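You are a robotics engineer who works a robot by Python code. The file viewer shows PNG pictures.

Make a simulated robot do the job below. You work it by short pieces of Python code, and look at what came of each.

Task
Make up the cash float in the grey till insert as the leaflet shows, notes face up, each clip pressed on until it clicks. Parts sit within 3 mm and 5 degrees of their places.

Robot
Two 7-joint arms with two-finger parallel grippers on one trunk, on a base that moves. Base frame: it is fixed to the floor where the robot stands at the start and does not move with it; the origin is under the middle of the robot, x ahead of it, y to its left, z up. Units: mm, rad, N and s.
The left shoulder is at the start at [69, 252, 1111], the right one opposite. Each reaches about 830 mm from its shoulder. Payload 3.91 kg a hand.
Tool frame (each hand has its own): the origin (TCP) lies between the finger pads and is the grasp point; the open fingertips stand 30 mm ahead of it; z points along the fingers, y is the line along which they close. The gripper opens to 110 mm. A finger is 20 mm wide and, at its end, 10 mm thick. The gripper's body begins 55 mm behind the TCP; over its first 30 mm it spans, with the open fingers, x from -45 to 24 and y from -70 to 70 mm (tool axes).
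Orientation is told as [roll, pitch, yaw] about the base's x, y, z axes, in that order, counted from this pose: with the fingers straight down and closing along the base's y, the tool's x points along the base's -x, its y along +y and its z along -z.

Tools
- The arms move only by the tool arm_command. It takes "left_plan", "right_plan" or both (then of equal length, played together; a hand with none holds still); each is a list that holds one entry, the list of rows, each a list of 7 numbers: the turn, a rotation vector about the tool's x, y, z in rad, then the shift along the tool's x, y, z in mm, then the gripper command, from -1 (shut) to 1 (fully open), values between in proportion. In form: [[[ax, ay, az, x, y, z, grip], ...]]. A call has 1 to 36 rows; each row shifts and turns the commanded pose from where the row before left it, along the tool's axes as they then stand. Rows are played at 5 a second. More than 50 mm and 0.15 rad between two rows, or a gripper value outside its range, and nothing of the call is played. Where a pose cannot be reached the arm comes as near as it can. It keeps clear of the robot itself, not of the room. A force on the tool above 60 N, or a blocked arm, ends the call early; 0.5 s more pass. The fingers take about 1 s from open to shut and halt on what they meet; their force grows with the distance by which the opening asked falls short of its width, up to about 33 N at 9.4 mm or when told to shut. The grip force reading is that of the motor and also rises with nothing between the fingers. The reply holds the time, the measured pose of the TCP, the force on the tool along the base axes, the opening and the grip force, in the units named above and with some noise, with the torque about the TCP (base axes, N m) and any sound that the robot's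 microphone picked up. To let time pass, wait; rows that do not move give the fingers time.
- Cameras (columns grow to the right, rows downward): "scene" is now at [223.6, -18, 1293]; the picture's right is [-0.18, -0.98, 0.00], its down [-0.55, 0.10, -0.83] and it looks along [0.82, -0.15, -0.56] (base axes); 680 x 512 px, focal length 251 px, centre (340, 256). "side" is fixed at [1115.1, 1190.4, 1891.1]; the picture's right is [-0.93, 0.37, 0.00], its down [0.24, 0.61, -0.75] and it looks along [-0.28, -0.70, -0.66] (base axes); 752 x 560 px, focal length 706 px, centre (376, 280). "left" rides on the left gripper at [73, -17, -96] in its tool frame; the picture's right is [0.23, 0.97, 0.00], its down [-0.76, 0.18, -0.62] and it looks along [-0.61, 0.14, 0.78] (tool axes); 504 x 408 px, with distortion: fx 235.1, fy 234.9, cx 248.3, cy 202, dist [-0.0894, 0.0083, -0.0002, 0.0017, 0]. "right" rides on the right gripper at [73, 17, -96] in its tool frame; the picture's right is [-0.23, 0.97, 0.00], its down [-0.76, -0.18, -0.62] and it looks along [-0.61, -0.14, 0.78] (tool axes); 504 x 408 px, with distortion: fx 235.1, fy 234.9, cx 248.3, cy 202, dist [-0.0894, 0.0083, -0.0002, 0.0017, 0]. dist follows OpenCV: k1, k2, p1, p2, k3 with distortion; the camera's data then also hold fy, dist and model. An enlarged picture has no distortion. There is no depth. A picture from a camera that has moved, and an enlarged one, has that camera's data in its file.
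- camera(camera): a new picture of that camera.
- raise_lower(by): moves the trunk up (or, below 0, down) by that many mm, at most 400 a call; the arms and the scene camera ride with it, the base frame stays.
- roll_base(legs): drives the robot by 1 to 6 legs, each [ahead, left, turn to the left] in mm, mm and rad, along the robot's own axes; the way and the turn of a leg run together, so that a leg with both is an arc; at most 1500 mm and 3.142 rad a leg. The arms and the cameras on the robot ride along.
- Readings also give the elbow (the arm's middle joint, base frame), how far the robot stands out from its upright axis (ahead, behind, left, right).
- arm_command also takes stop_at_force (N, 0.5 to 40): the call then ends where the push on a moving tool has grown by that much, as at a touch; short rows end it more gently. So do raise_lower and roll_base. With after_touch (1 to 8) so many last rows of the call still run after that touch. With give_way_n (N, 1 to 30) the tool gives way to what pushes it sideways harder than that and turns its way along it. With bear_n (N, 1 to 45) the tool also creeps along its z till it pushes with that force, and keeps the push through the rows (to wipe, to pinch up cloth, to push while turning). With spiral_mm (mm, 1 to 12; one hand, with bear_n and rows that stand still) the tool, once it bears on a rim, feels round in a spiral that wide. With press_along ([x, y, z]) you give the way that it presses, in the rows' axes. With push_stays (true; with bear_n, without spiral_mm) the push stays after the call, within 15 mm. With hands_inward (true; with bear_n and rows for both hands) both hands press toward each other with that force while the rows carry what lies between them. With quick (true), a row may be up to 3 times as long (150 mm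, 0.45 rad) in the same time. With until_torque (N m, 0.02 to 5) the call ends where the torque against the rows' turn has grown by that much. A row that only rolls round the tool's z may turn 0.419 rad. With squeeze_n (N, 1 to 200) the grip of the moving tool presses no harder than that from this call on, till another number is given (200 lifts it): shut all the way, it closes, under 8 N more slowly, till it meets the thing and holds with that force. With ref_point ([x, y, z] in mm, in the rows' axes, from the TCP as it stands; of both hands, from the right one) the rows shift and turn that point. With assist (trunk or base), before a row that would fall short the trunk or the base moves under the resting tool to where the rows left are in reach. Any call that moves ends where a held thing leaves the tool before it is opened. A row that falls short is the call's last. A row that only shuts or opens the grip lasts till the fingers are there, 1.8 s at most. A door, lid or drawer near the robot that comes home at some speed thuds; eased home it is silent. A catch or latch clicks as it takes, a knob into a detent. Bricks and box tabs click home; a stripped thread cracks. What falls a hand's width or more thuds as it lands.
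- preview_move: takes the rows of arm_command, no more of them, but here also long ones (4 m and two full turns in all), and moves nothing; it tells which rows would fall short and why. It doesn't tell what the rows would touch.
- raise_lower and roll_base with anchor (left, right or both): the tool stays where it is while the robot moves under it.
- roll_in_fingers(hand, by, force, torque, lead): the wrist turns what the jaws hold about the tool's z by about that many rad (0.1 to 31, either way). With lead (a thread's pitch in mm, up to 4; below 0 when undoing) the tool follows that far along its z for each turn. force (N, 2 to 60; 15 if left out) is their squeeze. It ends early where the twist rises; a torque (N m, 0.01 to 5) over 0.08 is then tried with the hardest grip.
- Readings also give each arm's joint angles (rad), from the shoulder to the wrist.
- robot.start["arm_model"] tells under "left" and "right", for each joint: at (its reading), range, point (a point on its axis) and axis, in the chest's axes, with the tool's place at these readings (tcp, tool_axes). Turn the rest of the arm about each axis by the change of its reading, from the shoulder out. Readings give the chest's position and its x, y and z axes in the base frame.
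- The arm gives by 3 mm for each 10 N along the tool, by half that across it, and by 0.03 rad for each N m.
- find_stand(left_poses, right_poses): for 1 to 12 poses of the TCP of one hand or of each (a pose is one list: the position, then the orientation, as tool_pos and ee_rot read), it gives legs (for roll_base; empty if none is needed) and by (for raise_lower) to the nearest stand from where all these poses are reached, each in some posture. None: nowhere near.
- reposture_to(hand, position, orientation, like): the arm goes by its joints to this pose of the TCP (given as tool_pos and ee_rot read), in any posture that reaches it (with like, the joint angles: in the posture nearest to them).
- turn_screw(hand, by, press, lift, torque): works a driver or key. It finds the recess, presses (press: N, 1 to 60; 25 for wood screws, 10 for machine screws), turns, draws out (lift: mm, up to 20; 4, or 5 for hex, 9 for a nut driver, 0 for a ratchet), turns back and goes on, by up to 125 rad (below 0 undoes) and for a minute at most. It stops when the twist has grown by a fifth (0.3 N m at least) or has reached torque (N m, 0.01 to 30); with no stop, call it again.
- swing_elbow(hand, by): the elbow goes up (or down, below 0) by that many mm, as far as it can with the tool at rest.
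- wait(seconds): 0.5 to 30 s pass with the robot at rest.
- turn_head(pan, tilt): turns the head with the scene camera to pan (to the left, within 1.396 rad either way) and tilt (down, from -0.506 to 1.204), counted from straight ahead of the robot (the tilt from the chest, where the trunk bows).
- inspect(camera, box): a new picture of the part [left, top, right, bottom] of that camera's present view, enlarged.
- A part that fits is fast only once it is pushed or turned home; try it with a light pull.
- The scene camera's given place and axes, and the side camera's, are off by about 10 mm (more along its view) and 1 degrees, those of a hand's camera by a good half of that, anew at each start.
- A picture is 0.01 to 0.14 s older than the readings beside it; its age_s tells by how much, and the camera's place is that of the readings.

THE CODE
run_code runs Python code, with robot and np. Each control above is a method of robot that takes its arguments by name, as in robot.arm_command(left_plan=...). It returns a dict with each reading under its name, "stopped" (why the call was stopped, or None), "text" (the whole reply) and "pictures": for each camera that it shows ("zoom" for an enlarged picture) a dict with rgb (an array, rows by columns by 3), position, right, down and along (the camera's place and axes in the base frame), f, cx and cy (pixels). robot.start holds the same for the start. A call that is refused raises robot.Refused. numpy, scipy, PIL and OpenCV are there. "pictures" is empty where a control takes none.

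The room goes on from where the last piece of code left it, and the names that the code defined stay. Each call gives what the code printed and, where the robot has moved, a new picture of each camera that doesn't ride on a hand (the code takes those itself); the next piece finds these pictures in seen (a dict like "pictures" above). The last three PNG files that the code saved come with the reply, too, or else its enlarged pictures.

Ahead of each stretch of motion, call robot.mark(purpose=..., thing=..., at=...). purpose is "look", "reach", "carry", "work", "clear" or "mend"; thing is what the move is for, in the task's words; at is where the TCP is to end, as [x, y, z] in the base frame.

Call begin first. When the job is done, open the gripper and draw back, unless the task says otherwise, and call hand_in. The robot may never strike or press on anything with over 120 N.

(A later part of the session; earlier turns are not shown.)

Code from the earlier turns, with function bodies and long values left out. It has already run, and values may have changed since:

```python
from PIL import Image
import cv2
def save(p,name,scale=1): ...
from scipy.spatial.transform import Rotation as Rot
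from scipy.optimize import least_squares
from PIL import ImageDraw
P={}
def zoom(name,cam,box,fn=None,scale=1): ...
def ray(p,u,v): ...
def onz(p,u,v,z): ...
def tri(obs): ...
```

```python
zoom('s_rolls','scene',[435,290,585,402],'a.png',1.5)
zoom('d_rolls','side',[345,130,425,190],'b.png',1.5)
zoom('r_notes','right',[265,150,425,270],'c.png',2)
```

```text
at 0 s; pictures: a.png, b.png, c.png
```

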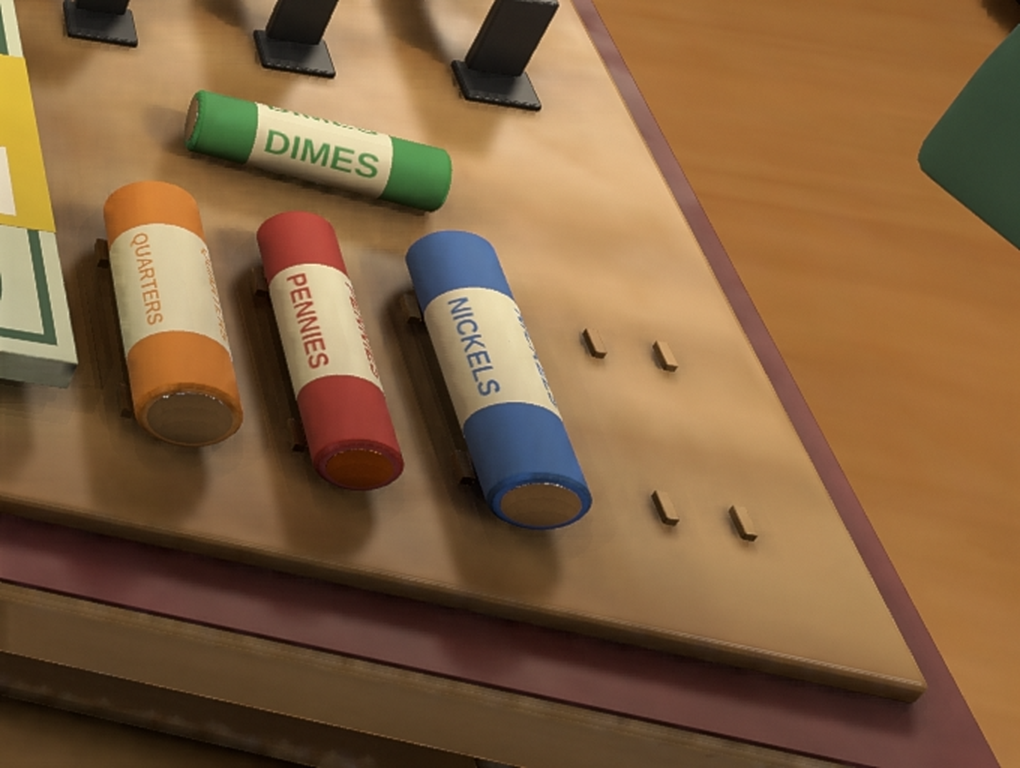

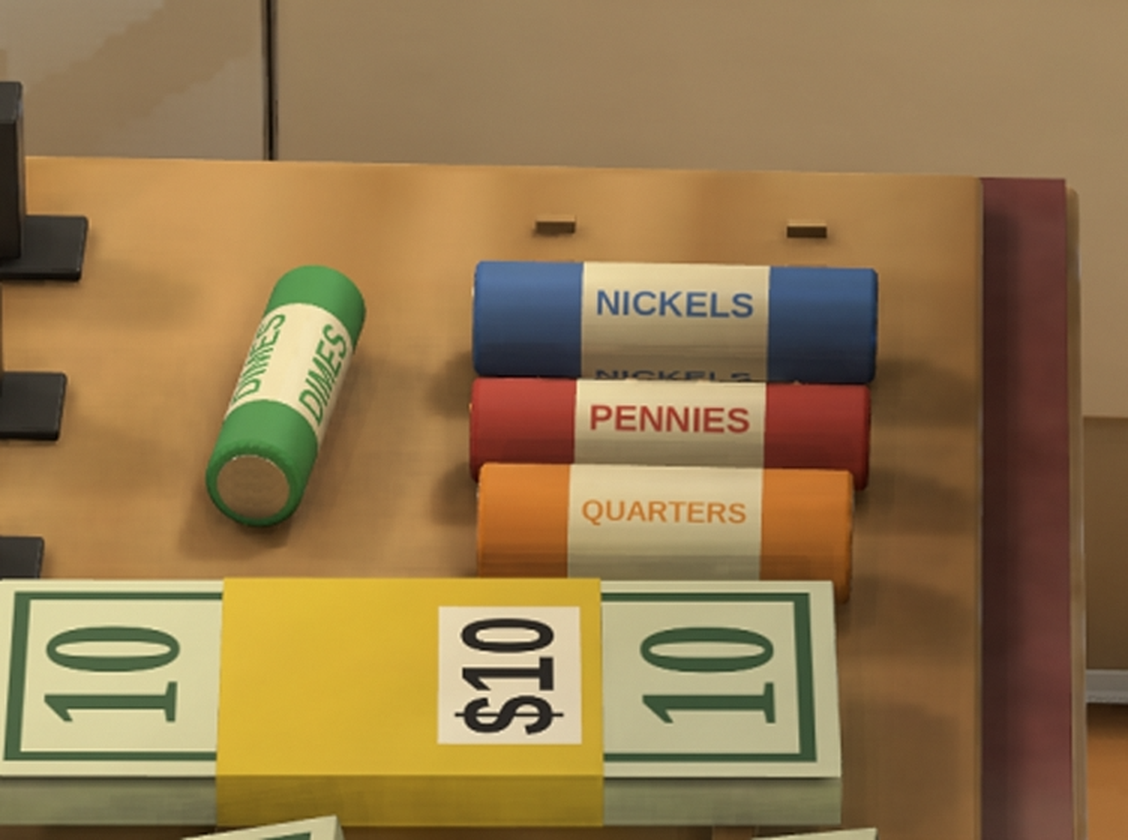

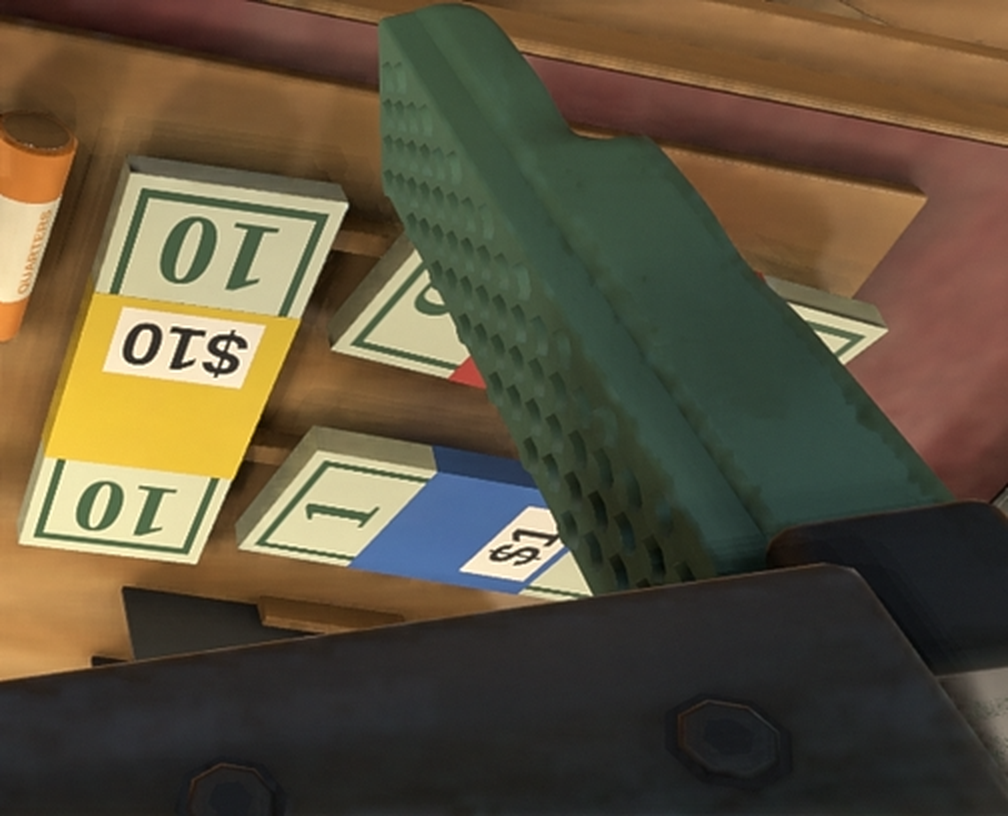

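```python
OBS=[]  # (pic, point, u, v, sigma_px)
def add(pic,scale,d,sig=1.0,refine=()):
    p=P[pic]; g=cv2.cvtColor(np.asarray(p['rgb']).astype(np.uint8),cv2.COLOR_RGB2GRAY)
    for k,(u,v) in d.items():
        u=(u+0.5)/scale-0.5; v=(v+0.5)/scale-0.5
        OBS[:]=[o for o in OBS if not(o[0]==pic and o[1]==k)]
        OBS.append((pic,k,u,v,sig))
add('s_notes',1.5,dict(BNL=(19,583),T_fl=(707,214),T_fr=(912,239),T_nl=(716,594),T_nr=(982,635),
  TL_fl=(747,395),TL_fr=(910,418),TL_nr=(920,487),TL_nl=(751,461),
  F_a=(157,319),F_b=(649,435),F_c=(618,577),F_d=(69,433),FL_1=(401,394),FL_2=(479,411),FL_3=(450,507),FL_4=(360,484),
  O_a=(212,156),O_b=(652,229),O_c=(643,326),O_d=(155,237),OL_1=(334,187),OL_2=(406,199),OL_3=(382,262),OL_4=(303,248),
  D1_l=(283,33),D1_r=(761,97),D2_r=(760,30),D1_lb=(281,127),D1_rb=(741,195)))
add('d_notes',1.5,dict(BNL=(1098,720),BFL=(34,695),T_fl=(479,272),T_fr=(486,150),T_nl=(1013,272),T_nr=(1007,151),
  TL_fl=(763,252),TL_fr=(764,167),TL_nr=(851,167),TL_nl=(852,252),
  F_a=(736,652),F_b=(812,324),F_c=(1033,304),F_d=(975,634),FL_1=(811,468),FL_2=(824,415),FL_3=(983,400),FL_4=(973,453),
  O_a=(420,654),O_b=(481,330),O_c=(700,296),O_d=(657,620),OL_1=(473,545),OL_2=(483,490),OL_3=(643,466),OL_4=(634,521),
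  D1_l=(294,512),D1_r=(351,176),D2_l=(136,508),D2_r=(204,172),D1_lb=(297,639),D2_lb=(141,635)))
add('l_notes',2,dict(BNL=(783,457),T_fl=(254,543),T_fr=(79,463),T_nl=(291,210),T_nr=(58,66),
  TL_fl=(241,374),TL_fr=(100,301),TL_nr=(98,233),TL_nl=(245,312),
  F_b=(333,381),F_c=(360,248),F_d=(726,524),FL_1=(511,484),FL_2=(451,446),FL_3=(483,366),FL_4=(545,411),
  O_b=(308,554),O_c=(313,462),D1_r=(170,608),D2_r=(164,668),D1_rb=(244,569)))
add('r_board',2,dict(BNR=(70,62),T_fl=(705,631),T_fr=(545,613),T_nl=(840,308),T_nr=(644,280),
  TL_fl=(746,474),TL_fr=(620,459),TL_nr=(637,401),TL_nl=(768,418),F_b=(827,440),O_b=(743,618),O_c=(818,531),D1_rb=(639,653)))
add('r_notes',2,dict(BNL=(926,195),T_fl=(197,563),T_fr=(19,543),T_nl=(348,203),T_nr=(131,172),F_b=(332,349),F_d=(888,330),O_b=(239,548),O_c=(321,450),D1_rb=(122,587)))
add('s_rolls',1.5,dict(BNR=(927,688)))
add('d_rolls',1.5,dict(BNR=(982,178)))
add('s_div',1.5,dict(BFL=(227,160),D1_l=(258,175),D1_r=(893,263),D2_l=(291,93),D2_r=(892,172),D1_lb=(256,300),D1_rb=(866,391)))
add('s_ins1',1.5,dict(I_nl=(60,389),I_nr=(897,561),L5_fl=(865,5),L5_fr=(1008,25),L5_nr=(957,87),L5_nl=(810,65),N_nl=(321,107)))
add('s_ins2',1.5,dict(L5_fl=(459,319),L5_fr=(599,340),L5_nr=(548,402),L5_nl=(402,379),L1_fl=(254,289),L1_fr=(389,309),L1_nr=(331,367),L1_nl=(191,345),
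  L10_fl=(670,352),L10_nl=(621,413),pin1=(400,106),pin2=(600,133),pin3=(809,161),N_nr=(668,550),N_fl=(325,101)))
add('l_ins',2,dict(L10_nl=(308,492),L10_fl=(260,541),L10_nr=(207,442),L5_nr=(358,519),L5_nl=(454,568),L5_fl=(406,610),L5_fr=(311,564),
  L1_nr=(499,593),L1_nl=(586,638),L1_fl=(538,674),L1_fr=(451,631),N_nl=(778,607),I_nr=(484,91)))
add('r_ins',2,dict(L1_nr=(522,532),L1_nl=(627,547),L1_fl=(563,598),L1_fr=(462,582),L5_nl=(469,524),L5_fl=(408,576),pin1=(467,749),N_nr=(378,382),N_nl=(934,471),N_fl=(514,754),I_nr=(557,131)))
add('d_ins',1.5,dict(L10_fr=(368,201),L10_nr=(476,204),L10_nl=(462,309),L5_nr=(453,365),pin1=(81,487),pin2=(119,312),pin3=(152,149),N_nr=(756,105),N_nl=(719,625),N_fl=(27,601),I_nl=(1059,681),I_nr=(1059,157)))
add('s_clip',1.5,dict(C1_hfl=(177,118),C1_hfr=(251,127),C2_hfl=(409,149),C2_hfr=(486,158),C3_hfl=(651,181),C3_hfr=(731,190),
   C1_tl=(179,448),C1_tr=(272,460),C2_tl=(437,488),C2_tr=(535,501),C3_tl=(706,532),C3_tr=(808,545)))
add('d_clip',1.5,dict(C1_hfl=(195,461),C1_hfr=(205,414),C2_hfl=(231,297),C2_hfr=(241,251),C3_hfl=(265,143),C3_hfr=(275,97),
   C1_tr=(744,565),C2_tr=(767,402),C2_tl=(761,459),C3_tr=(789,245),C3_tl=(783,301)))
add('r_board',2,dict(C3_hfl=(160,741),C3_hfr=(115,736),C2_hfl=(302,758),C2_hfr=(257,753),C3_tl=(193,518),C3_tr=(138,511),C2_tl=(344,540),C2_tr=(289,533),C1_tl=(490,562),C1_tr=(437,555)))
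CAMS=['scene','side','left','right']
DEL={c:np.zeros(6) for c in CAMS}
def campose(p,dl=None):
    dl=DEL[p['cam']] if dl is None else dl
    R=np.array([p['right'],p['down'],p['along']],float).T
    U,_,Vt=np.linalg.svd(R);R=U@Vt
    return np.array(p['position'],float)+R@dl[3:], R@Rot.from_rotvec(dl[:3]).as_matrix()
def projp(p,X,pose=None):
    o,R=campose(p) if pose is None else pose
    c=(np.atleast_2d(X)-o)@R; x=c[:,0]/c[:,2];y=c[:,1]/c[:,2]
    if p.get('dist') is not None and np.any(p['dist']):
        k1,k2,p1,p2,k3=p['dist'];r2=x*x+y*y;f=1+k1*r2+k2*r2*r2+k3*r2**3
        x,y=x*f+2*p1*x*y+p2*(r2+2*x*x),y*f+p1*(r2+2*y*y)+2*p2*x*y
    return np.c_[p['f']*x+p['cx'],p.get('fy',p['f'])*y+p['cy']]
def ray(p,u,v):
    if p.get('dist') is not None and np.any(p['dist']):
        K=np.array([[p['f'],0,p['cx']],[0,p.get('fy',p['f']),p['cy']],[0,0,1]])
        x,y=cv2.undistortPoints(np.array([[[u,v]]],float),K,np.array(p['dist'],float))[0,0]
    else:
        x=(u-p['cx'])/p['f']; y=(v-p['cy'])/p.get('fy',p['f'])
    o,R=campose(p); d=R@np.array([x,y,1.]); return o,d/np.linalg.norm(d)
PT={}
SAMEZ=[['BNL','BNR','BFL'],['L5_fl','L5_fr','L5_nr','L5_nl','L1_fl','L1_fr','L1_nr','L1_nl','L10_nl','L10_fl','L10_nr'],['T_fl','T_fr','T_nl','T_nr'],['N_nl','N_nr','N_fl'],['pin1','pin2','pin3']]
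def BA(verbose=True):
    from collections import defaultdict
    by=defaultdict(list)
    for o in OBS: by[o[1]].append(o)
    names=[k for k in by if len({(tuple(np.round(P[o[0]]['position'],-1))) for o in by[k]})>=2]
    idx={k:i for i,k in enumerate(names)}
    X0=np.array([tri([(P[o[0]],o[2],o[3]) for o in by[k]])[0] for k in names])
    pics=defaultdict(list)
    for o in OBS:
        if o[1] in idx: pics[o[0]].append(o)
    pre={n:(np.array([idx[o[1]] for o in l]),np.array([o[2:4] for o in l]),np.array([o[4] for o in l])) for n,l in pics.items()}
    sg={'scene':(.012,7),'side':(.012,7),'left':(.007,3.5),'right':(.007,3.5)}
    def res(x):
        D={c:np.r_[x[6*i:6*i+3]/500,x[6*i+3:6*i+6]] for i,c in enumerate(CAMS)};X=x[24:].reshape(-1,3);out=[]
        for n,(ii,uv,s) in pre.items():
            out.append(((projp(P[n],X[ii],campose(P[n],D[P[n]['cam']]))-uv)/s[:,None]).ravel())
        for c in CAMS: out+= [D[c][:3]/sg[c][0],D[c][3:]/sg[c][1]]
        for g in SAMEZ:
            z=np.array([X[idx[k],2] for k in g if k in idx]); out.append((z-z.mean())/0.3)
        return np.concatenate(out)
    x0=np.r_[np.concatenate([np.r_[DEL[c][:3]*500,DEL[c][3:]] for c in CAMS]),X0.ravel()]
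    s=least_squares(res,x0,loss='soft_l1',f_scale=2)
    for i,c in enumerate(CAMS): DEL[c]=np.r_[s.x[6*i:6*i+3]/500,s.x[6*i+3:6*i+6]]
    X=s.x[24:].reshape(-1,3)
    for k in names: PT[k]=X[idx[k]]
    for n,(ii,uv,sig) in pre.items():
        e=projp(P[n],X[ii])-uv; print(n,'rms',np.sqrt((e**2).mean()).round(2),[(names[i],e[j].round(1)) for j,i in enumerate(ii) if np.abs(e[j]).max()>3*sig[j]])
    for c in CAMS: print(c,np.degrees(DEL[c][:3]).round(2),DEL[c][3:].round(1))
    if verbose:
        for k in sorted(names): print(k,PT[k].round(1))
np.set_printoptions(suppress=True,linewidth=150)
BA()
```

```text
s_notes rms 0.44 []
d_notes rms 0.4 []
l_notes rms 0.58 []
r_board rms 0.48 []
r_notes rms 0.44 []
s_rolls rms 0.41 []
d_rolls rms 0.86 []
s_div rms 0.32 []
s_ins1 rms 0.4 []
s_ins2 rms 0.31 []
l_ins rms 0.47 []
r_ins rms 0.46 []
d_ins rms 0.49 []
s_clip rms 0.59 []
d_clip rms 0.46 []
scene [-0.84  0.6  -0.05] [-3.3  7.4  8.6]
side [0.32 0.02 0.07] [ 2.9 -6.  -3. ]
left [ 0.43 -0.12 -0.12] [-4.7 -0.8  5.4]
right [-0.02  0.08 -0.31] [  2.    0.3 -10.2]
BFL [ 804.5 -127.1  887.6]
BNL [539.6  -8.9 887.7]
BNR [ 359.4 -411.4  887.5]
C1_hfl [ 683.8 -370.7  923.1]
C1_hfr [ 676.4 -388.6  922. ]
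C1_tl [ 593.4 -328.5  889. ]
C1_tr [ 583.6 -347.9  890.8]
C2_hfl [ 659.2 -425.7  922.8]
C2_hfr [ 651.6 -443.6  922.1]
C2_tl [ 567.5 -382.5  890.9]
C2_tr [ 558.9 -402.9  890.7]
C3_hfl [ 634.6 -481.1  922.3]
C3_hfr [ 627.  -498.9  922. ]
C3_tl [ 542.8 -437.6  890.5]
C3_tr [ 534.2 -457.8  890.7]
D1_l [ 729.5 -121.3  932.8]
D1_lb [ 730.4 -121.7  889.4]
D1_r [ 660.8 -276.1  932.7]
D1_rb [ 661.3 -276.5  889.2]
D2_l [ 768.7 -138.8  932.9]
D2_r [ 700.1 -293.5  932.9]
FL_1 [ 575.8 -127.2  903.4]
FL_2 [ 563.3 -148.1  905.1]
FL_3 [ 523.4 -126.8  913.5]
FL_4 [ 536.  -104.6  913. ]
F_a [625.1 -59.7 899.3]
F_b [ 547.7 -195.2  902.7]
F_c [ 491.9 -163.3  915.4]
F_d [568.9 -27.1 912.8]
I_nl [679.9 309.4 899.1]
I_nr [586.   98.4 898.4]
L10_fl [811.2  69.5 885.2]
L10_nl [779.8  82.9 885.3]
L10_nr [759.9  38.6 885.5]
L1_fl [872.8 207.7 885.2]
L1_fr [851.9 161.5 885.3]
L1_nl [841.8 220.8 885.3]
L1_nr [821.2 174.6 885.3]
L5_fl [842.1 138.4 885.2]
L5_fr [821.7  92.2 885.3]
L5_nl [810.4 151.6 885.2]
L5_nr [790.4 105.6 885. ]
N_fl [943.1 189.6 916.7]
N_nl [766.8 270.  916.8]
N_nr [673.1  59.6 916.7]
OL_1 [ 676.2 -129.2  902.3]
OL_2 [ 664.9 -152.3  902.8]
OL_3 [ 624.1 -133.   912.9]
OL_4 [ 635.6 -109.5  912.6]
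O_a [705.1 -90.8 899.1]
O_b [ 637.3 -231.5  900.4]
O_c [ 579.4 -203.3  915.4]
O_d [647.  -62.3 914.4]
TL_fl [ 551.  -226.1  909.9]
TL_fr [ 533.9 -269.3  909.9]
TL_nl [ 526.6 -216.6  909.9]
TL_nr [ 509.7 -259.7  909.7]
T_fl [ 631.8 -247.9  909.1]
T_fr [ 607.5 -309.7  909.2]
T_nl [ 486.8 -189.6  909. ]
T_nr [ 462.2 -251.3  909.1]
pin1 [918.3 158.7 924.7]
pin2 [887.5  89.9 924.7]
pin3 [857.1  20.6 924.7]
at 0 s; pictures: none, as the robot has not moved
```

```python
def ang(a,b): d=PT[a]-PT[b]; return np.degrees(np.arctan2(d[1],d[0])), np.linalg.norm(d[:2])
for a,b in [('BNL','BNR'),('BFL','BNL'),('N_nl','N_nr'),('N_fl','N_nl'),('pin1','pin3'),('I_nl','I_nr'),('N_fl','I_nl'),('D1_l','D1_r'),('D2_l','D2_r'),('T_fl','T_nl'),('T_fr','T_nr'),('T_fl','T_fr'),('O_a','O_b'),('O_d','O_c'),('F_a','F_b'),('F_d','F_c')]: print(a,b,np.round(ang(a,b),2))
TH=np.radians(-24.1)
def Rz(a): return Rot.from_euler('z',a).as_matrix()
def toT(X): return (np.asarray(X,float))@Rz(TH)
def toB(X): return (np.asarray(X,float))@Rz(TH).T
for k in sorted(PT): print(k,toT(PT[k]).round(1))
zoom('d_rob','side',[420,0,752,470],'a.png',1.5)
zoom('d_leaf','side',[230,240,450,560],'b.png',1.5)
```

```text
BNL BNR [ 65.89 440.99]
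BFL BNL [-24.04 290.11]
N_nl N_nr [ 65.97 230.3 ]
N_fl N_nl [-24.52 193.7 ]
pin1 pin3 [ 66.09 150.99]
I_nl I_nr [ 66.01 230.95]
N_fl I_nl [-24.48 289.16]
D1_l D1_r [ 66.09 169.37]
D2_l D2_r [ 66.07 169.31]
T_fl T_nl [-21.9  156.25]
T_fr T_nr [-21.88 156.55]
T_fl T_fr [68.53 66.42]
O_a O_b [ 64.24 156.23]
O_d O_c [ 64.39 156.29]
F_a F_b [ 60.27 156.07]
F_d F_c [ 60.52 156.53]
BFL [786.3 212.5 887.6]
BNL [496.2 212.2 887.7]
BNR [ 496.1 -228.8  887.5]
C1_hfl [775.6 -59.2 923.1]
C1_hfr [776.1 -78.6 922. ]
C1_tl [675.8 -57.6 889. ]
C1_tr [674.8 -79.2 890.8]
C2_hfl [ 775.5 -119.5  922.8]
C2_hfr [ 776.  -138.9  922.1]
C2_tl [ 674.2 -117.4  890.9]
C2_tr [ 674.8 -139.6  890.7]
C3_hfl [ 775.8 -180.1  922.3]
C3_hfr [ 776.  -199.4  922. ]
C3_tl [ 674.2 -177.8  890.5]
C3_tr [ 674.6 -199.8  890.7]
D1_l [715.4 187.2 932.8]
D1_lb [716.4 187.2 889.4]
D1_r [715.9  17.8 932.7]
D1_rb [716.6  17.6 889.2]
D2_l [758.4 187.2 932.9]
D2_r [758.9  17.9 932.9]
FL_1 [577.5 119.  903.4]
FL_2 [574.7  94.8 905.1]
FL_3 [529.6  98.  913.5]
FL_4 [532.  123.4 913. ]
F_a [594.9 200.7 899.3]
F_b [579.6  45.4 902.7]
F_c [515.7  51.7 915.4]
F_d [530.4 207.6 912.8]
I_nl [494.3 560.1 899.1]
I_nr [494.7 329.1 898.4]
L10_fl [712.1 394.6 885.2]
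L10_nl [677.9 394.1 885.3]
L10_nr [677.9 345.6 885.5]
L1_fl [711.9 546.  885.2]
L1_fr [711.7 495.2 885.3]
L1_nl [678.2 545.3 885.3]
L1_nr [678.3 494.7 885.3]
L5_fl [712.2 470.2 885.2]
L5_fr [712.4 419.7 885.3]
L5_nl [677.8 469.2 885.2]
L5_nr [678.4 419.1 885. ]
N_fl [783.5 558.1 916.7]
N_nl [589.8 559.6 916.8]
N_nr [590.  329.3 916.7]
OL_1 [670.  158.2 902.3]
OL_2 [669.1 132.5 902.8]
OL_3 [624.  133.4 912.9]
OL_4 [624.9 159.6 912.6]
O_a [680.8 205.  899.1]
O_b [676.3  48.8 900.4]
O_c [611.9  51.  915.4]
O_d [616.  207.3 914.4]
TL_fl [595.3  18.6 909.9]
TL_fr [597.3 -27.9 909.9]
TL_nl [569.2  17.4 909.9]
TL_nr [571.3 -29.  909.7]
T_fl [678.   31.7 909.1]
T_fr [681.  -34.6 909.2]
T_nl [521.8  25.7 909. ]
T_nr [524.6 -40.7 909.1]
pin1 [773.4 519.8 924.7]
pin2 [773.4 444.5 924.7]
pin3 [773.9 368.8 924.7]
at 0 s; pictures: a.png, b.png
```

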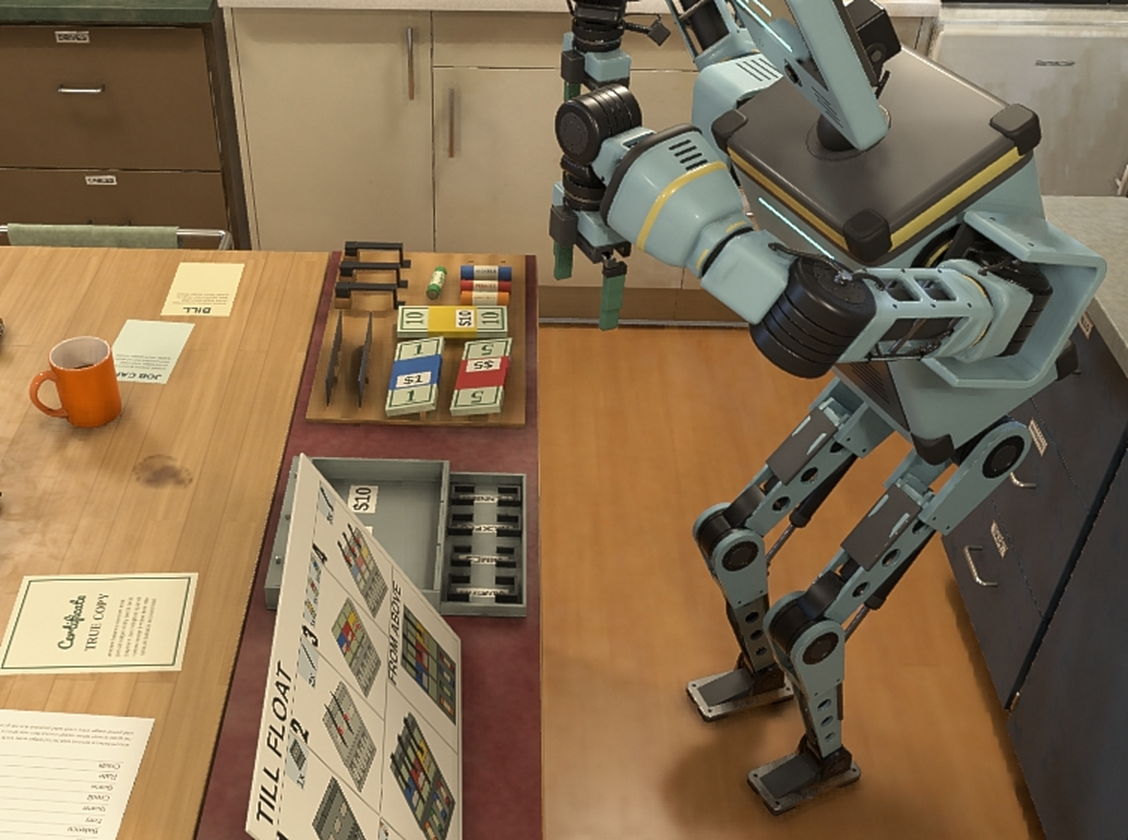

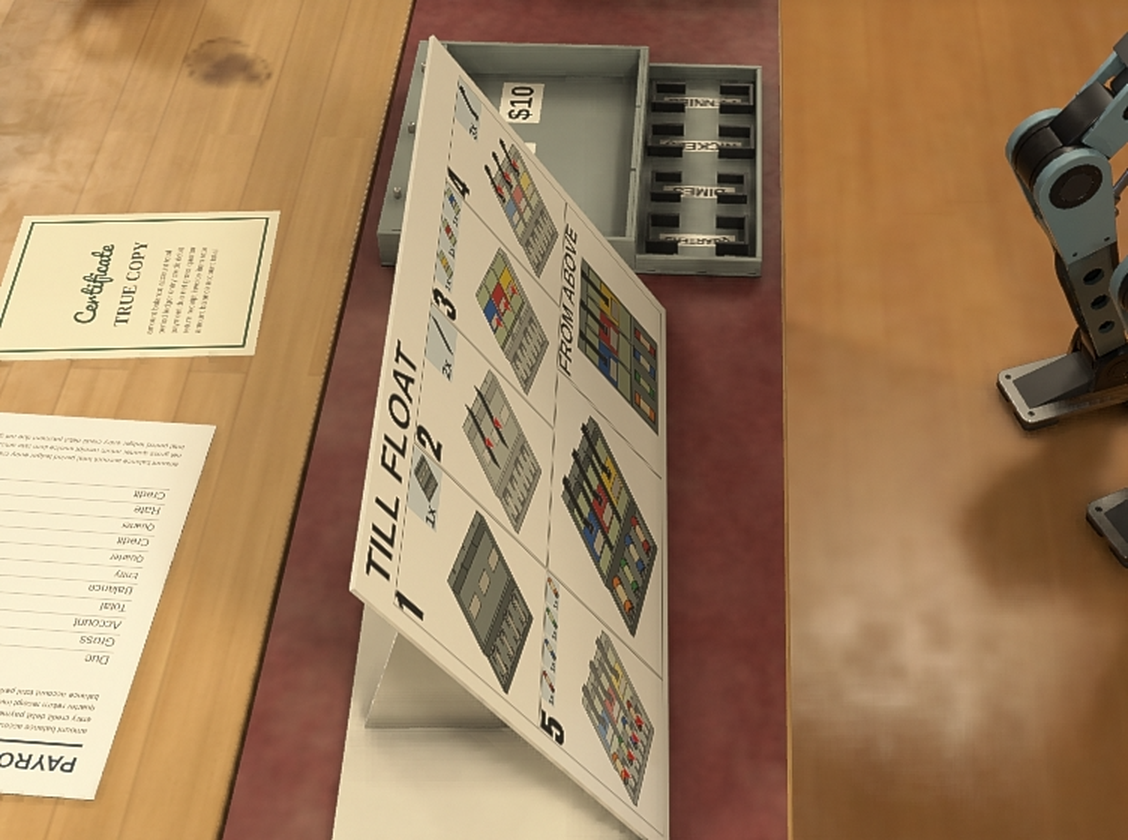

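```python
def px(pic,u,v,s): return (P[pic],(u+.5)/s-.5,(v+.5)/s-.5)
def ony(p,u,v,y):
    o,d=ray(p,u,v); return (o+d*(y-o[1])/d[1]).round(0)
print('toe R',onz(*px('d_rob',686,685,1.5),10).round(),onz(*px('d_rob',703,712,1.5),10).round(),'toe L',onz(*px('d_rob',748,778,1.5),10).round(),onz(*px('d_rob',772,805,1.5),10).round())
for y in (-100,-140): print('knee R',ony(*px('d_rob',694,530,1.5),y))
for y in (100,140): print('knee L',ony(*px('d_rob',764,620,1.5),y))
for y in (150,180): print('chest L',ony(*px('d_rob',850,240,1.5),y),'chest R',ony(*px('d_rob',714,120,1.5),-y),'low',ony(*px('d_rob',915,450,1.5),y))
b=tri([px('s_ins1',178,226,1.5),px('d_leaf',665,311,1.5)]);print('leaf br',b,toT(b[0]))
o,d=ray(*px('d_leaf',432,37,1.5)); oT,dT=toT(o),toT(d); V=toT(b[0])[1]; print('leaf tr',oT+dT*(V-oT[1])/dT[1])
print('table edge',toT(onz(*px('d_leaf',785,300,1.5),880)))
AM=robot.start['arm_model']
def fk(hand,q,chestp,chestR,pts=False):
    m=AM[hand]; R=np.eye(3); t=np.zeros(3); J=[]
    for i in range(7):
        a=np.array(m['axis'][i]);a=a/np.linalg.norm(a);p=np.array(m['point'][i])
        J.append(chestp+chestR@(R@p+t))
        Ri=Rot.from_rotvec(a*(q[i]-m['at'][i])).as_matrix()
        t=R@(p-Ri@p)+t; R=R@Ri
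    pos=chestp+chestR@(R@np.array(m['tcp'])+t); RR=chestR@R@np.array(m['tool_axes']).T
    return (pos,RR,J) if pts else (pos,RR)
S=robot.start
cp=np.array(S['chest position']);cR=np.array(S['chest axes']).T
for h in('left','right'):
    p_,R_,J=fk(h,S[h+'_joint angles'],cp,cR,True);print(p_.round(1),R_.round(3),np.round(J))
```

```text
toe R [  92. -165.   10.] [ 95. -93.  10.] toe L [97. 72. 10.] [ 89. 139.  10.]
knee R [ 180. -100.  503.]
knee R [ 151. -140.  460.]
knee L [167. 100. 478.]
knee L [202. 140. 530.]
chest L [ 211.  150. 1174.] chest R [ 218. -150. 1196.] low [ 16. 150. 808.]
chest L [ 237.  180. 1195.] chest R [ 198. -180. 1181.] low [ 48. 180. 839.]
leaf br (array([761.4, 316.6, 884.7]), [0.3, 0.3]) [565.75451879 599.90611305 884.7       ]
leaf tr [ 718.50292081  599.90611305 1139.35657697]
table edge [476.31428039 580.76707621 880.        ]
[ 496.8   52.9 1128.1] [[-1.    -0.003  0.001]
 [-0.003  1.    -0.001]
 [-0.001 -0.001 -1.   ]] [[  70.  182. 1110.]
 [  70.  252. 1110.]
 [ 162.  280. 1136.]
 [ 383.  318. 1207.]
 [ 437.  240. 1247.]
 [ 497.   53. 1318.]
 [ 497.   53. 1263.]]
[ 322.8 -288.8 1155.2] [[-1.     0.002  0.001]
 [ 0.002  1.     0.001]
 [-0.001  0.001 -1.   ]] [[  70. -182. 1110.]
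 [  70. -252. 1110.]
 [  73. -332. 1170.]
 [ 106. -508. 1323.]
 [ 186. -447. 1345.]
 [ 323. -289. 1345.]
 [ 323. -289. 1290.]]
at 0 s; pictures: none, as the robot has not moved
```

```python
R0m=np.diag([-1.,1,-1])
def toolR(psi_deg,tilt=None):
    R=Rz(TH+np.radians(psi_deg))@R0m
    if tilt is not None: R=Rot.from_rotvec(toB(tilt)).as_matrix()@R
    return R
def rpy(R): return Rot.from_matrix(R@R0m.T).as_euler('xyz')
def Rof(e): return Rot.from_euler('xyz',e).as_matrix()@R0m
poses=[((758,102,950),90),((675,482,945),180),((675,407,1000),180),((646,128,925),90),((555,126,925),270),((600,-5,930),180),((750,-190,940),180),((750,520,1000),180),((540,-140,915),180),((540,528,915),180),((625,-120,915),90),((750,-190,1010),180)]
print(robot.find_stand(left_poses=[list(toB(p))+list(rpy(toolR(a))) for p,a in poses])['text'])
def ik(hand,pos,R,q0,cp,cR):
    rg=np.array(AM[hand]['range'])
    def f(q):
        p_,R_=fk(hand,q,cp,cR); return np.r_[(p_-pos),300*Rot.from_matrix(R_@R.T).as_rotvec(),0.3*(q-q0)]
    s=least_squares(f,np.clip(q0,rg[:,0]+.01,rg[:,1]-.01),bounds=(rg[:,0],rg[:,1])); return s.x,np.linalg.norm(s.fun[:6])
for U,V in [(205,-87),(215,-87)]:
    bp=toB([U,V,0]); cp2=bp+Rz(TH)@(cp-np.array([3.8,-1,0])); cR2=Rz(TH)@cR
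    print(U,V,bp)
    for p,a in poses:
        q,e=ik('left',toB(p),toolR(a),np.array([1.6,0.9,-0.9,1.4,-1.2,1.4,0.]),cp2,cR2)
        print(p,a,q.round(2),round(e,1),toT(fk('left',q,cp2,cR2,True)[2][3]).round())
```

```text
legs: [[75.0, 0.0, 0.0], [0.0, 0.0, -1.571]]
by: 100.0
205 -87 [ 151.60625628 -163.1243178     0.        ]
(758, 102, 950) 90 [ 1.94  0.6  -1.28  1.59 -1.68  1.78 -0.62] 0.0 [ 560.  331. 1079.]
(675, 482, 945) 180 [ 1.67  1.34 -0.99  1.48 -1.68  1.74  0.1 ] 0.0 [ 370.  484. 1085.]
(675, 407, 1000) 180 [ 1.78  1.28 -0.96  1.66 -1.63  1.9   0.34] 0.0 [ 391.  477. 1091.]
(646, 128, 925) 90 [ 1.78  0.84 -1.2   2.08 -1.67  1.8  -0.38] 0.0 [ 506.  395. 1050.]
(555, 126, 925) 270 [ 1.66  0.92 -1.09  2.41 -1.64  1.85  2.99] 0.0 [ 480.  414. 1032.]
(600, -5, 930) 180 [ 1.83  0.48 -1.27  2.1  -1.68  1.84  1.58] 0.0 [ 572.  293. 1042.]
(750, -190, 940) 180 [ 2.03 -0.19 -1.4   0.95 -1.72  1.69  1.13] 0.0 [ 592.   73. 1099.]
(750, 520, 1000) 180 [ 2.04  1.05 -1.17  0.91 -1.82  1.84 -0.17] 0.0 [ 462.  440. 1114.]
(540, -140, 915) 180 [ 1.83  0.06 -1.39  1.96 -1.74  1.82  1.86] 0.0 [ 596.  155. 1035.]
(540, 528, 915) 180 [ 1.48  1.8  -1.12  1.77 -1.47  1.42 -0.01] 0.0 [ 236.  496. 1150.]
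(625, -120, 915) 90 [ 1.92  0.15 -1.42  1.76 -1.7   1.72  0.02] 0.0 [ 601.  185. 1063.]
(750, -190, 1010) 180 [ 2.16 -0.21 -1.37  0.89 -1.63  1.77  1.11] 0.0 [ 589.   67. 1142.]
215 -87 [ 160.73459805 -167.2076224     0.        ]
(758, 102, 950) 90 [ 1.93  0.62 -1.27  1.63 -1.68  1.79 -0.59] 0.0 [ 567.  336. 1077.]
(675, 482, 945) 180 [ 1.64  1.37 -0.98  1.52 -1.66  1.73  0.11] 0.0 [ 370.  487. 1088.]
(675, 407, 1000) 180 [ 1.76  1.31 -0.94  1.69 -1.62  1.9   0.36] 0.0 [ 392.  480. 1092.]
(646, 128, 925) 90 [ 1.77  0.85 -1.19  2.12 -1.67  1.8  -0.36] 0.0 [ 513.  398. 1049.]
(555, 126, 925) 270 [ 1.46  0.84 -0.87  2.44 -1.68  2.01  3.  ] 0.0 [486. 399. 988.]
(600, -5, 930) 180 [ 1.82  0.48 -1.27  2.14 -1.67  1.84  1.61] 0.0 [ 582.  293. 1042.]
(750, -190, 940) 180 [ 2.02 -0.17 -1.4   1.01 -1.72  1.69  1.17] 0.0 [ 604.   80. 1097.]
(750, 520, 1000) 180 [ 2.01  1.08 -1.14  0.98 -1.81  1.86 -0.15] 0.0 [ 461.  447. 1110.]
(540, -140, 915) 180 [ 1.83  0.05 -1.39  1.99 -1.73  1.82  1.89] 0.0 [ 606.  153. 1034.]
(540, 528, 915) 180 [ 1.48  1.84 -1.14  1.8  -1.46  1.4  -0.01] 0.0 [ 237.  494. 1155.]
(625, -120, 915) 90 [ 1.92  0.15 -1.42  1.79 -1.7   1.73  0.05] 0.0 [ 611.  185. 1062.]
(750, -190, 1010) 180 [ 2.15 -0.19 -1.36  0.96 -1.62  1.77  1.15] 0.0 [ 601.   74. 1140.]
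at 0 s; pictures: scene, side
```

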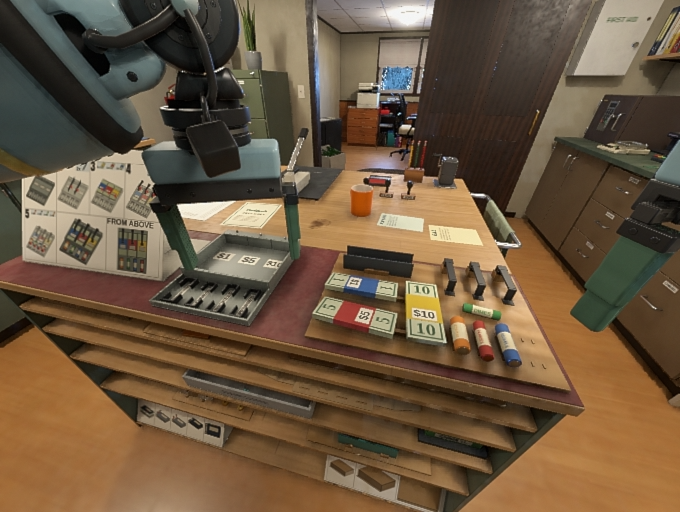

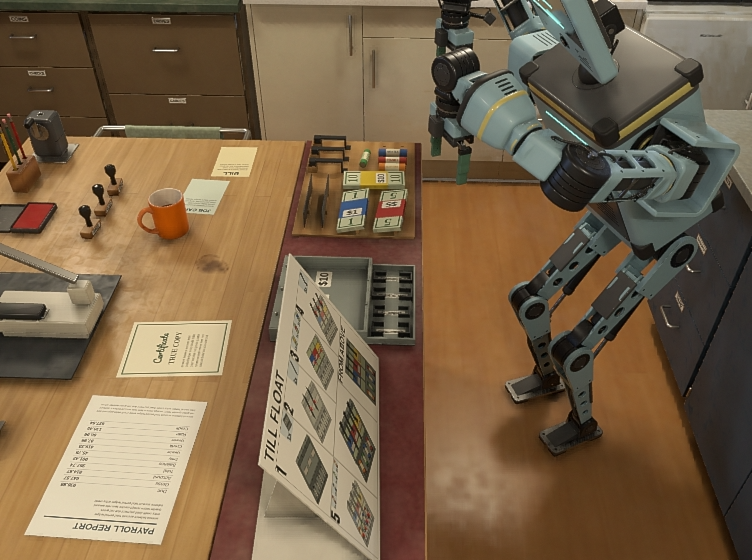

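```python
sc=dict(robot.start['pictures']['scene']);sc['cam']='scene'
print('cabinet foot',toT(onz(sc,560,268,0)).round(),toT(onz(sc,660,385,0)).round())
d=toB([195,-87,0])[:2]-np.array([3.8,-1.0]); th=TH-0.001
v=(Rz(-th/2)[:2,:2]@d)/(np.sin(th/2)/(th/2)); print(v)
robot.mark(purpose='reach',thing='divider',at=[float(x) for x in toB([716,102,945])])
r=robot.roll_base(legs=[[float(v[0]),float(v[1]),float(th)]]); print(r['text'])
print(toT([*r['robot x, y, heading'][:2],0]))
r=robot.turn_head(pan=0.55,tilt=0.85); print(r['text']); LAST=r
```

```text
cabinet foot [ 2299. -1354.     0.] [ 1275. -1387.     0.]
[ 169.93440757 -126.45784683]
t: 2.1
left_tool_pos: [609.7, -313.0, 1128.0]
left_ee_rot: [-0.001, -0.001, -0.423]
left_force: [1.0, 0.0, -0.7]
left_torque: [-0.04, -0.01, 0.02]
left_finger_gap: 110.0
left_gripper_force: 0.0
left_joint angles: [2.354, 0.286, -1.319, 1.473, -1.323, 1.915, -1.874]
left_elbow: [616.2, -25.0, 1206.0]
right_tool_pos: [310.3, -551.7, 1154.5]
right_ee_rot: [0.001, 0.0, -0.425]
right_force: [0.0, 0.5, 0.0]
right_torque: [0.01, -0.01, 0.02]
right_finger_gap: 110.0
right_gripper_force: 0.0
right_joint angles: [0.447, 2.217, 0.639, 2.19, 2.4, -1.571, 0.859]
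right_elbow: [25.4, -662.0, 1322.6]
trunk travel left (down, up): [-375.0, 139.0]
robot x, y, heading: [134.1, -155.8, -0.424]
stands out: [543.0, 299.0, 389.0, 587.0]
chest position: [183.2, -178.6, 1119.0]
chest axes: [[0.7966, -0.3616, -0.4845], [0.4135, 0.9105, 0.0003], [0.4411, -0.2005, 0.8748]]
head pan, tilt: [-0.178, 0.59]
[186.02894889 -87.46245008   0.        ]
t: 3.6
left_tool_pos: [609.8, -313.0, 1128.1]
left_ee_rot: [-0.001, -0.001, -0.423]
left_force: [0.0, -0.1, 0.2]
left_torque: [-0.01, 0.0, 0.01]
left_finger_gap: 110.0
left_gripper_force: 0.0
left_joint angles: [2.354, 0.286, -1.319, 1.473, -1.323, 1.915, -1.874]
left_elbow: [614.3, -25.2, 1204.3]
right_tool_pos: [310.3, -551.6, 1154.7]
right_ee_rot: [-0.001, -0.001, -0.426]
right_force: [0.4, 0.0, -0.8]
right_torque: [0.02, 0.03, 0.02]
right_finger_gap: 110.0
right_gripper_force: 0.1
right_joint angles: [0.447, 2.215, 0.639, 2.19, 2.4, -1.571, 0.859]
right_elbow: [21.5, -662.3, 1325.0]
trunk travel left (down, up): [-375.0, 139.0]
robot x, y, heading: [134.3, -156.1, -0.424]
stands out: [542.0, 300.0, 389.0, 586.0]
chest position: [183.3, -178.5, 1119.0]
chest axes: [[0.7965, -0.3619, -0.4843], [0.4137, 0.9104, 0.0], [0.4409, -0.2003, 0.8749]]
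head pan, tilt: [0.552, 0.85]
at 4 s; pictures: scene, side
```

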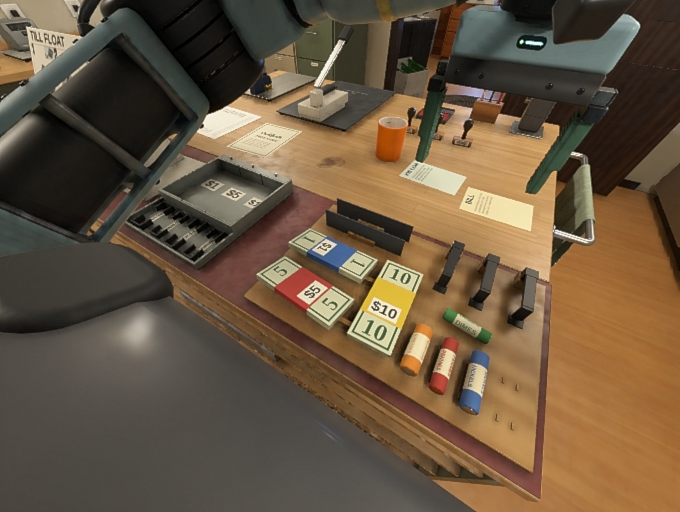

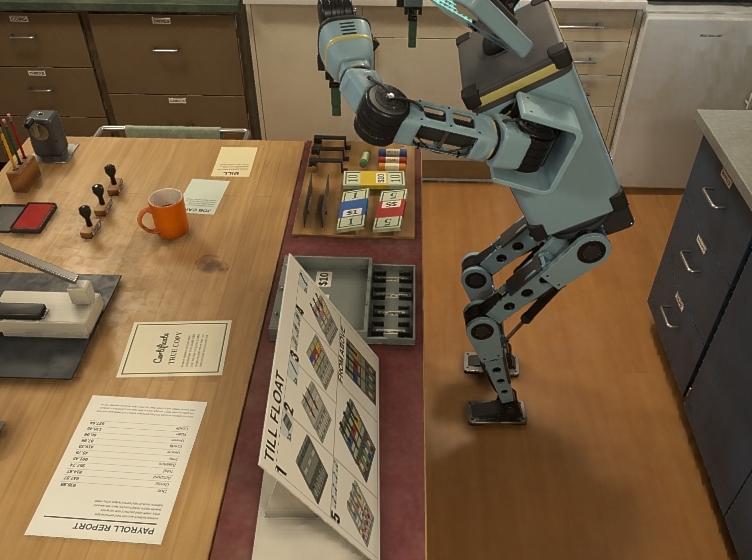

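```python
def shot(name,cam,fn=None,scale=2):
    r=robot.camera(camera=cam); p=dict(r['pictures'][cam]); p['cam']=cam; P[name]=p
    if fn: save(p,fn,scale)
    return p
def overlay(name,fn,scale=2,pts=None,lines=None,label=True):
    p=P[name]; im=Image.fromarray(np.asarray(p['rgb']).astype(np.uint8)); im=im.resize((int(im.width*scale),int(im.height*scale)),Image.LANCZOS); dr=ImageDraw.Draw(im)
    pts=PT if pts is None else pts; o,R=campose(p)
    for k,X in pts.items():
        c=(X-o)@R
        if c[2]<10 or np.hypot(c[0],c[1])/c[2]>2.5: continue
        u,v=(projp(p,X)[0]+.5)*scale-.5
        if 0<=u<im.width and 0<=v<im.height:
            dr.ellipse([u-2,v-2,u+2,v+2],outline=(255,0,255))
            if label: dr.text((u+4,v-4),k,fill=(0,255,255))
    for a,b in (lines or []):
        uv=(projp(p,np.linspace(a,b,12))+.5)*scale-.5; dr.line([tuple(x) for x in uv],fill=(255,0,255))
    im.save(fn)
shot('l1','left'); overlay('l1','a.png',2,label=False)
shot('r1','right'); overlay('r1','b.png',2,label=False)
zoom('s1_ins','scene',[120,145,300,280]); overlay('s1_ins','c.png',1.5,label=False)
```

```text
at 4 s; pictures: a.png, b.png, c.png
```

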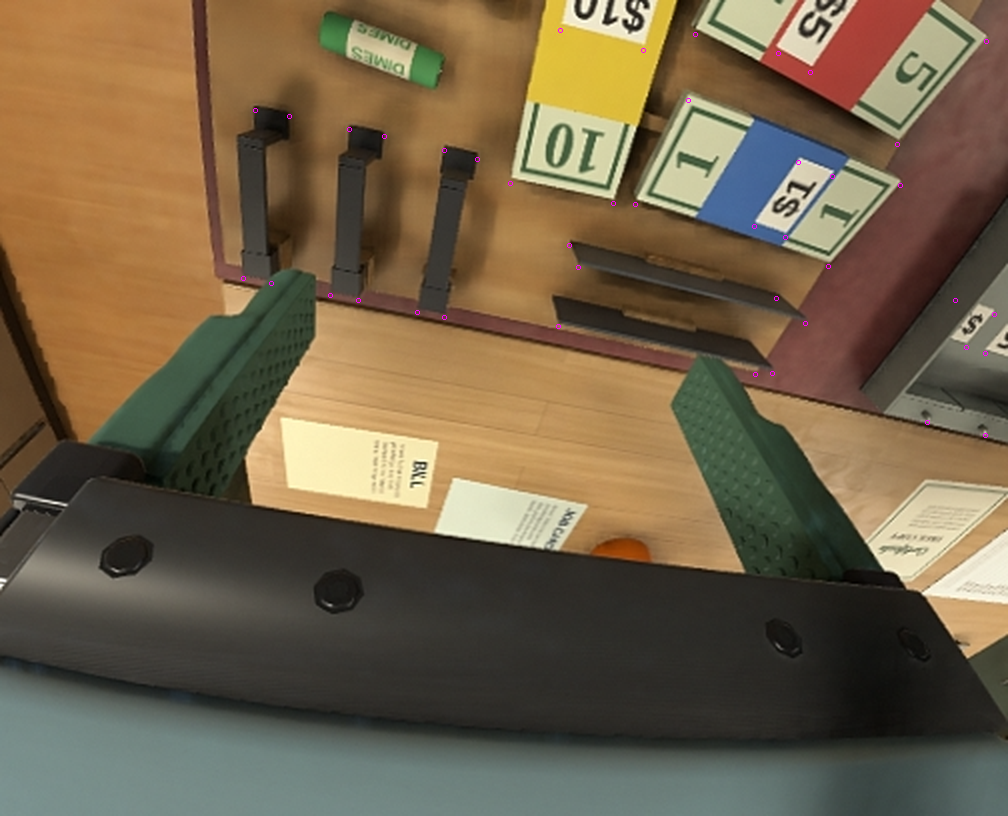

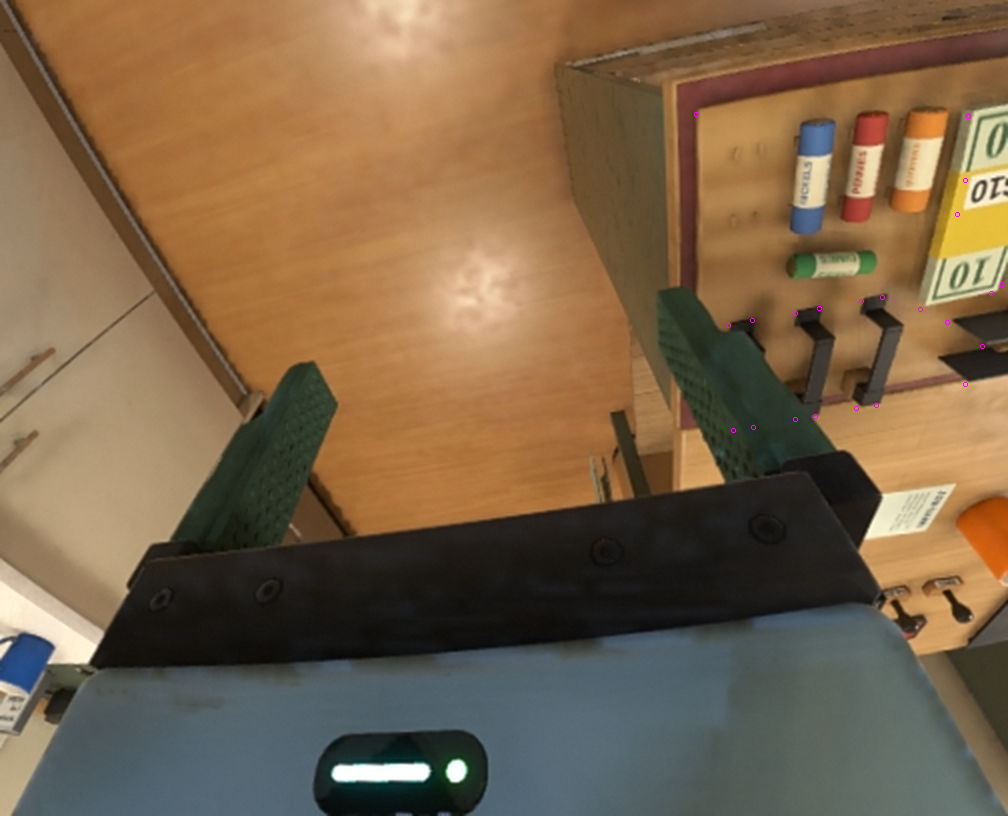

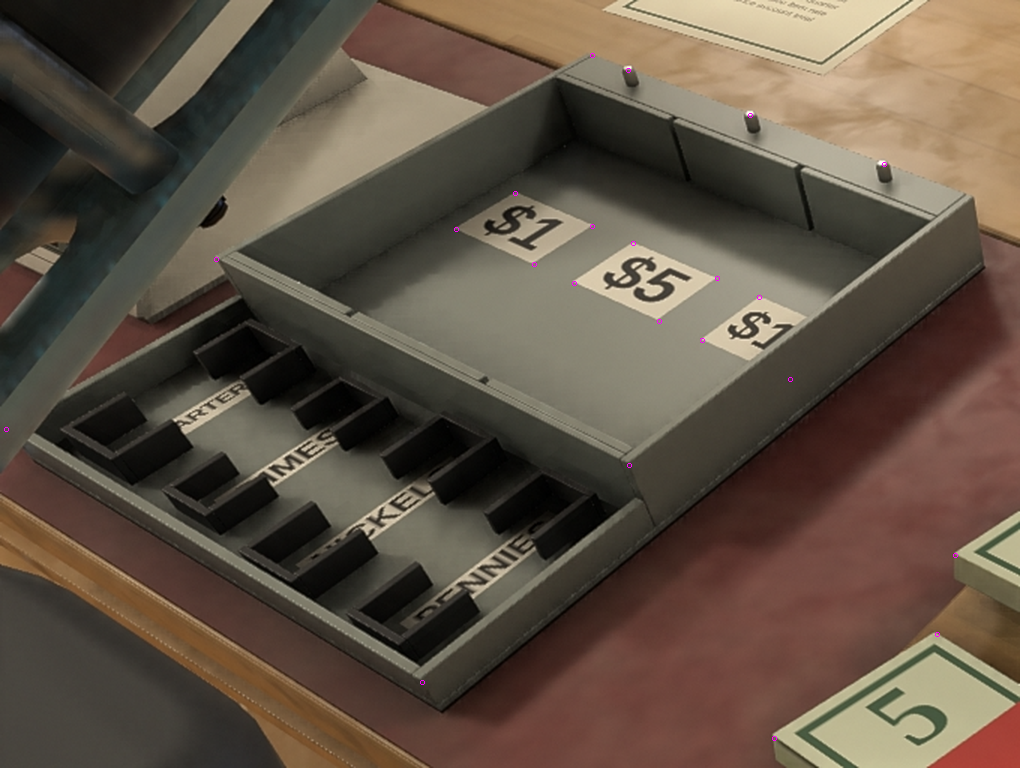

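```python
zoom('l1a','left',[245,0,504,215],'a.png',2)
zoom('l1b','left',[95,0,320,180],'b.png',2)
zoom('r1a','right',[330,35,504,215],'c.png',2)
```

```text
at 4 s; pictures: a.png, b.png, c.png
```

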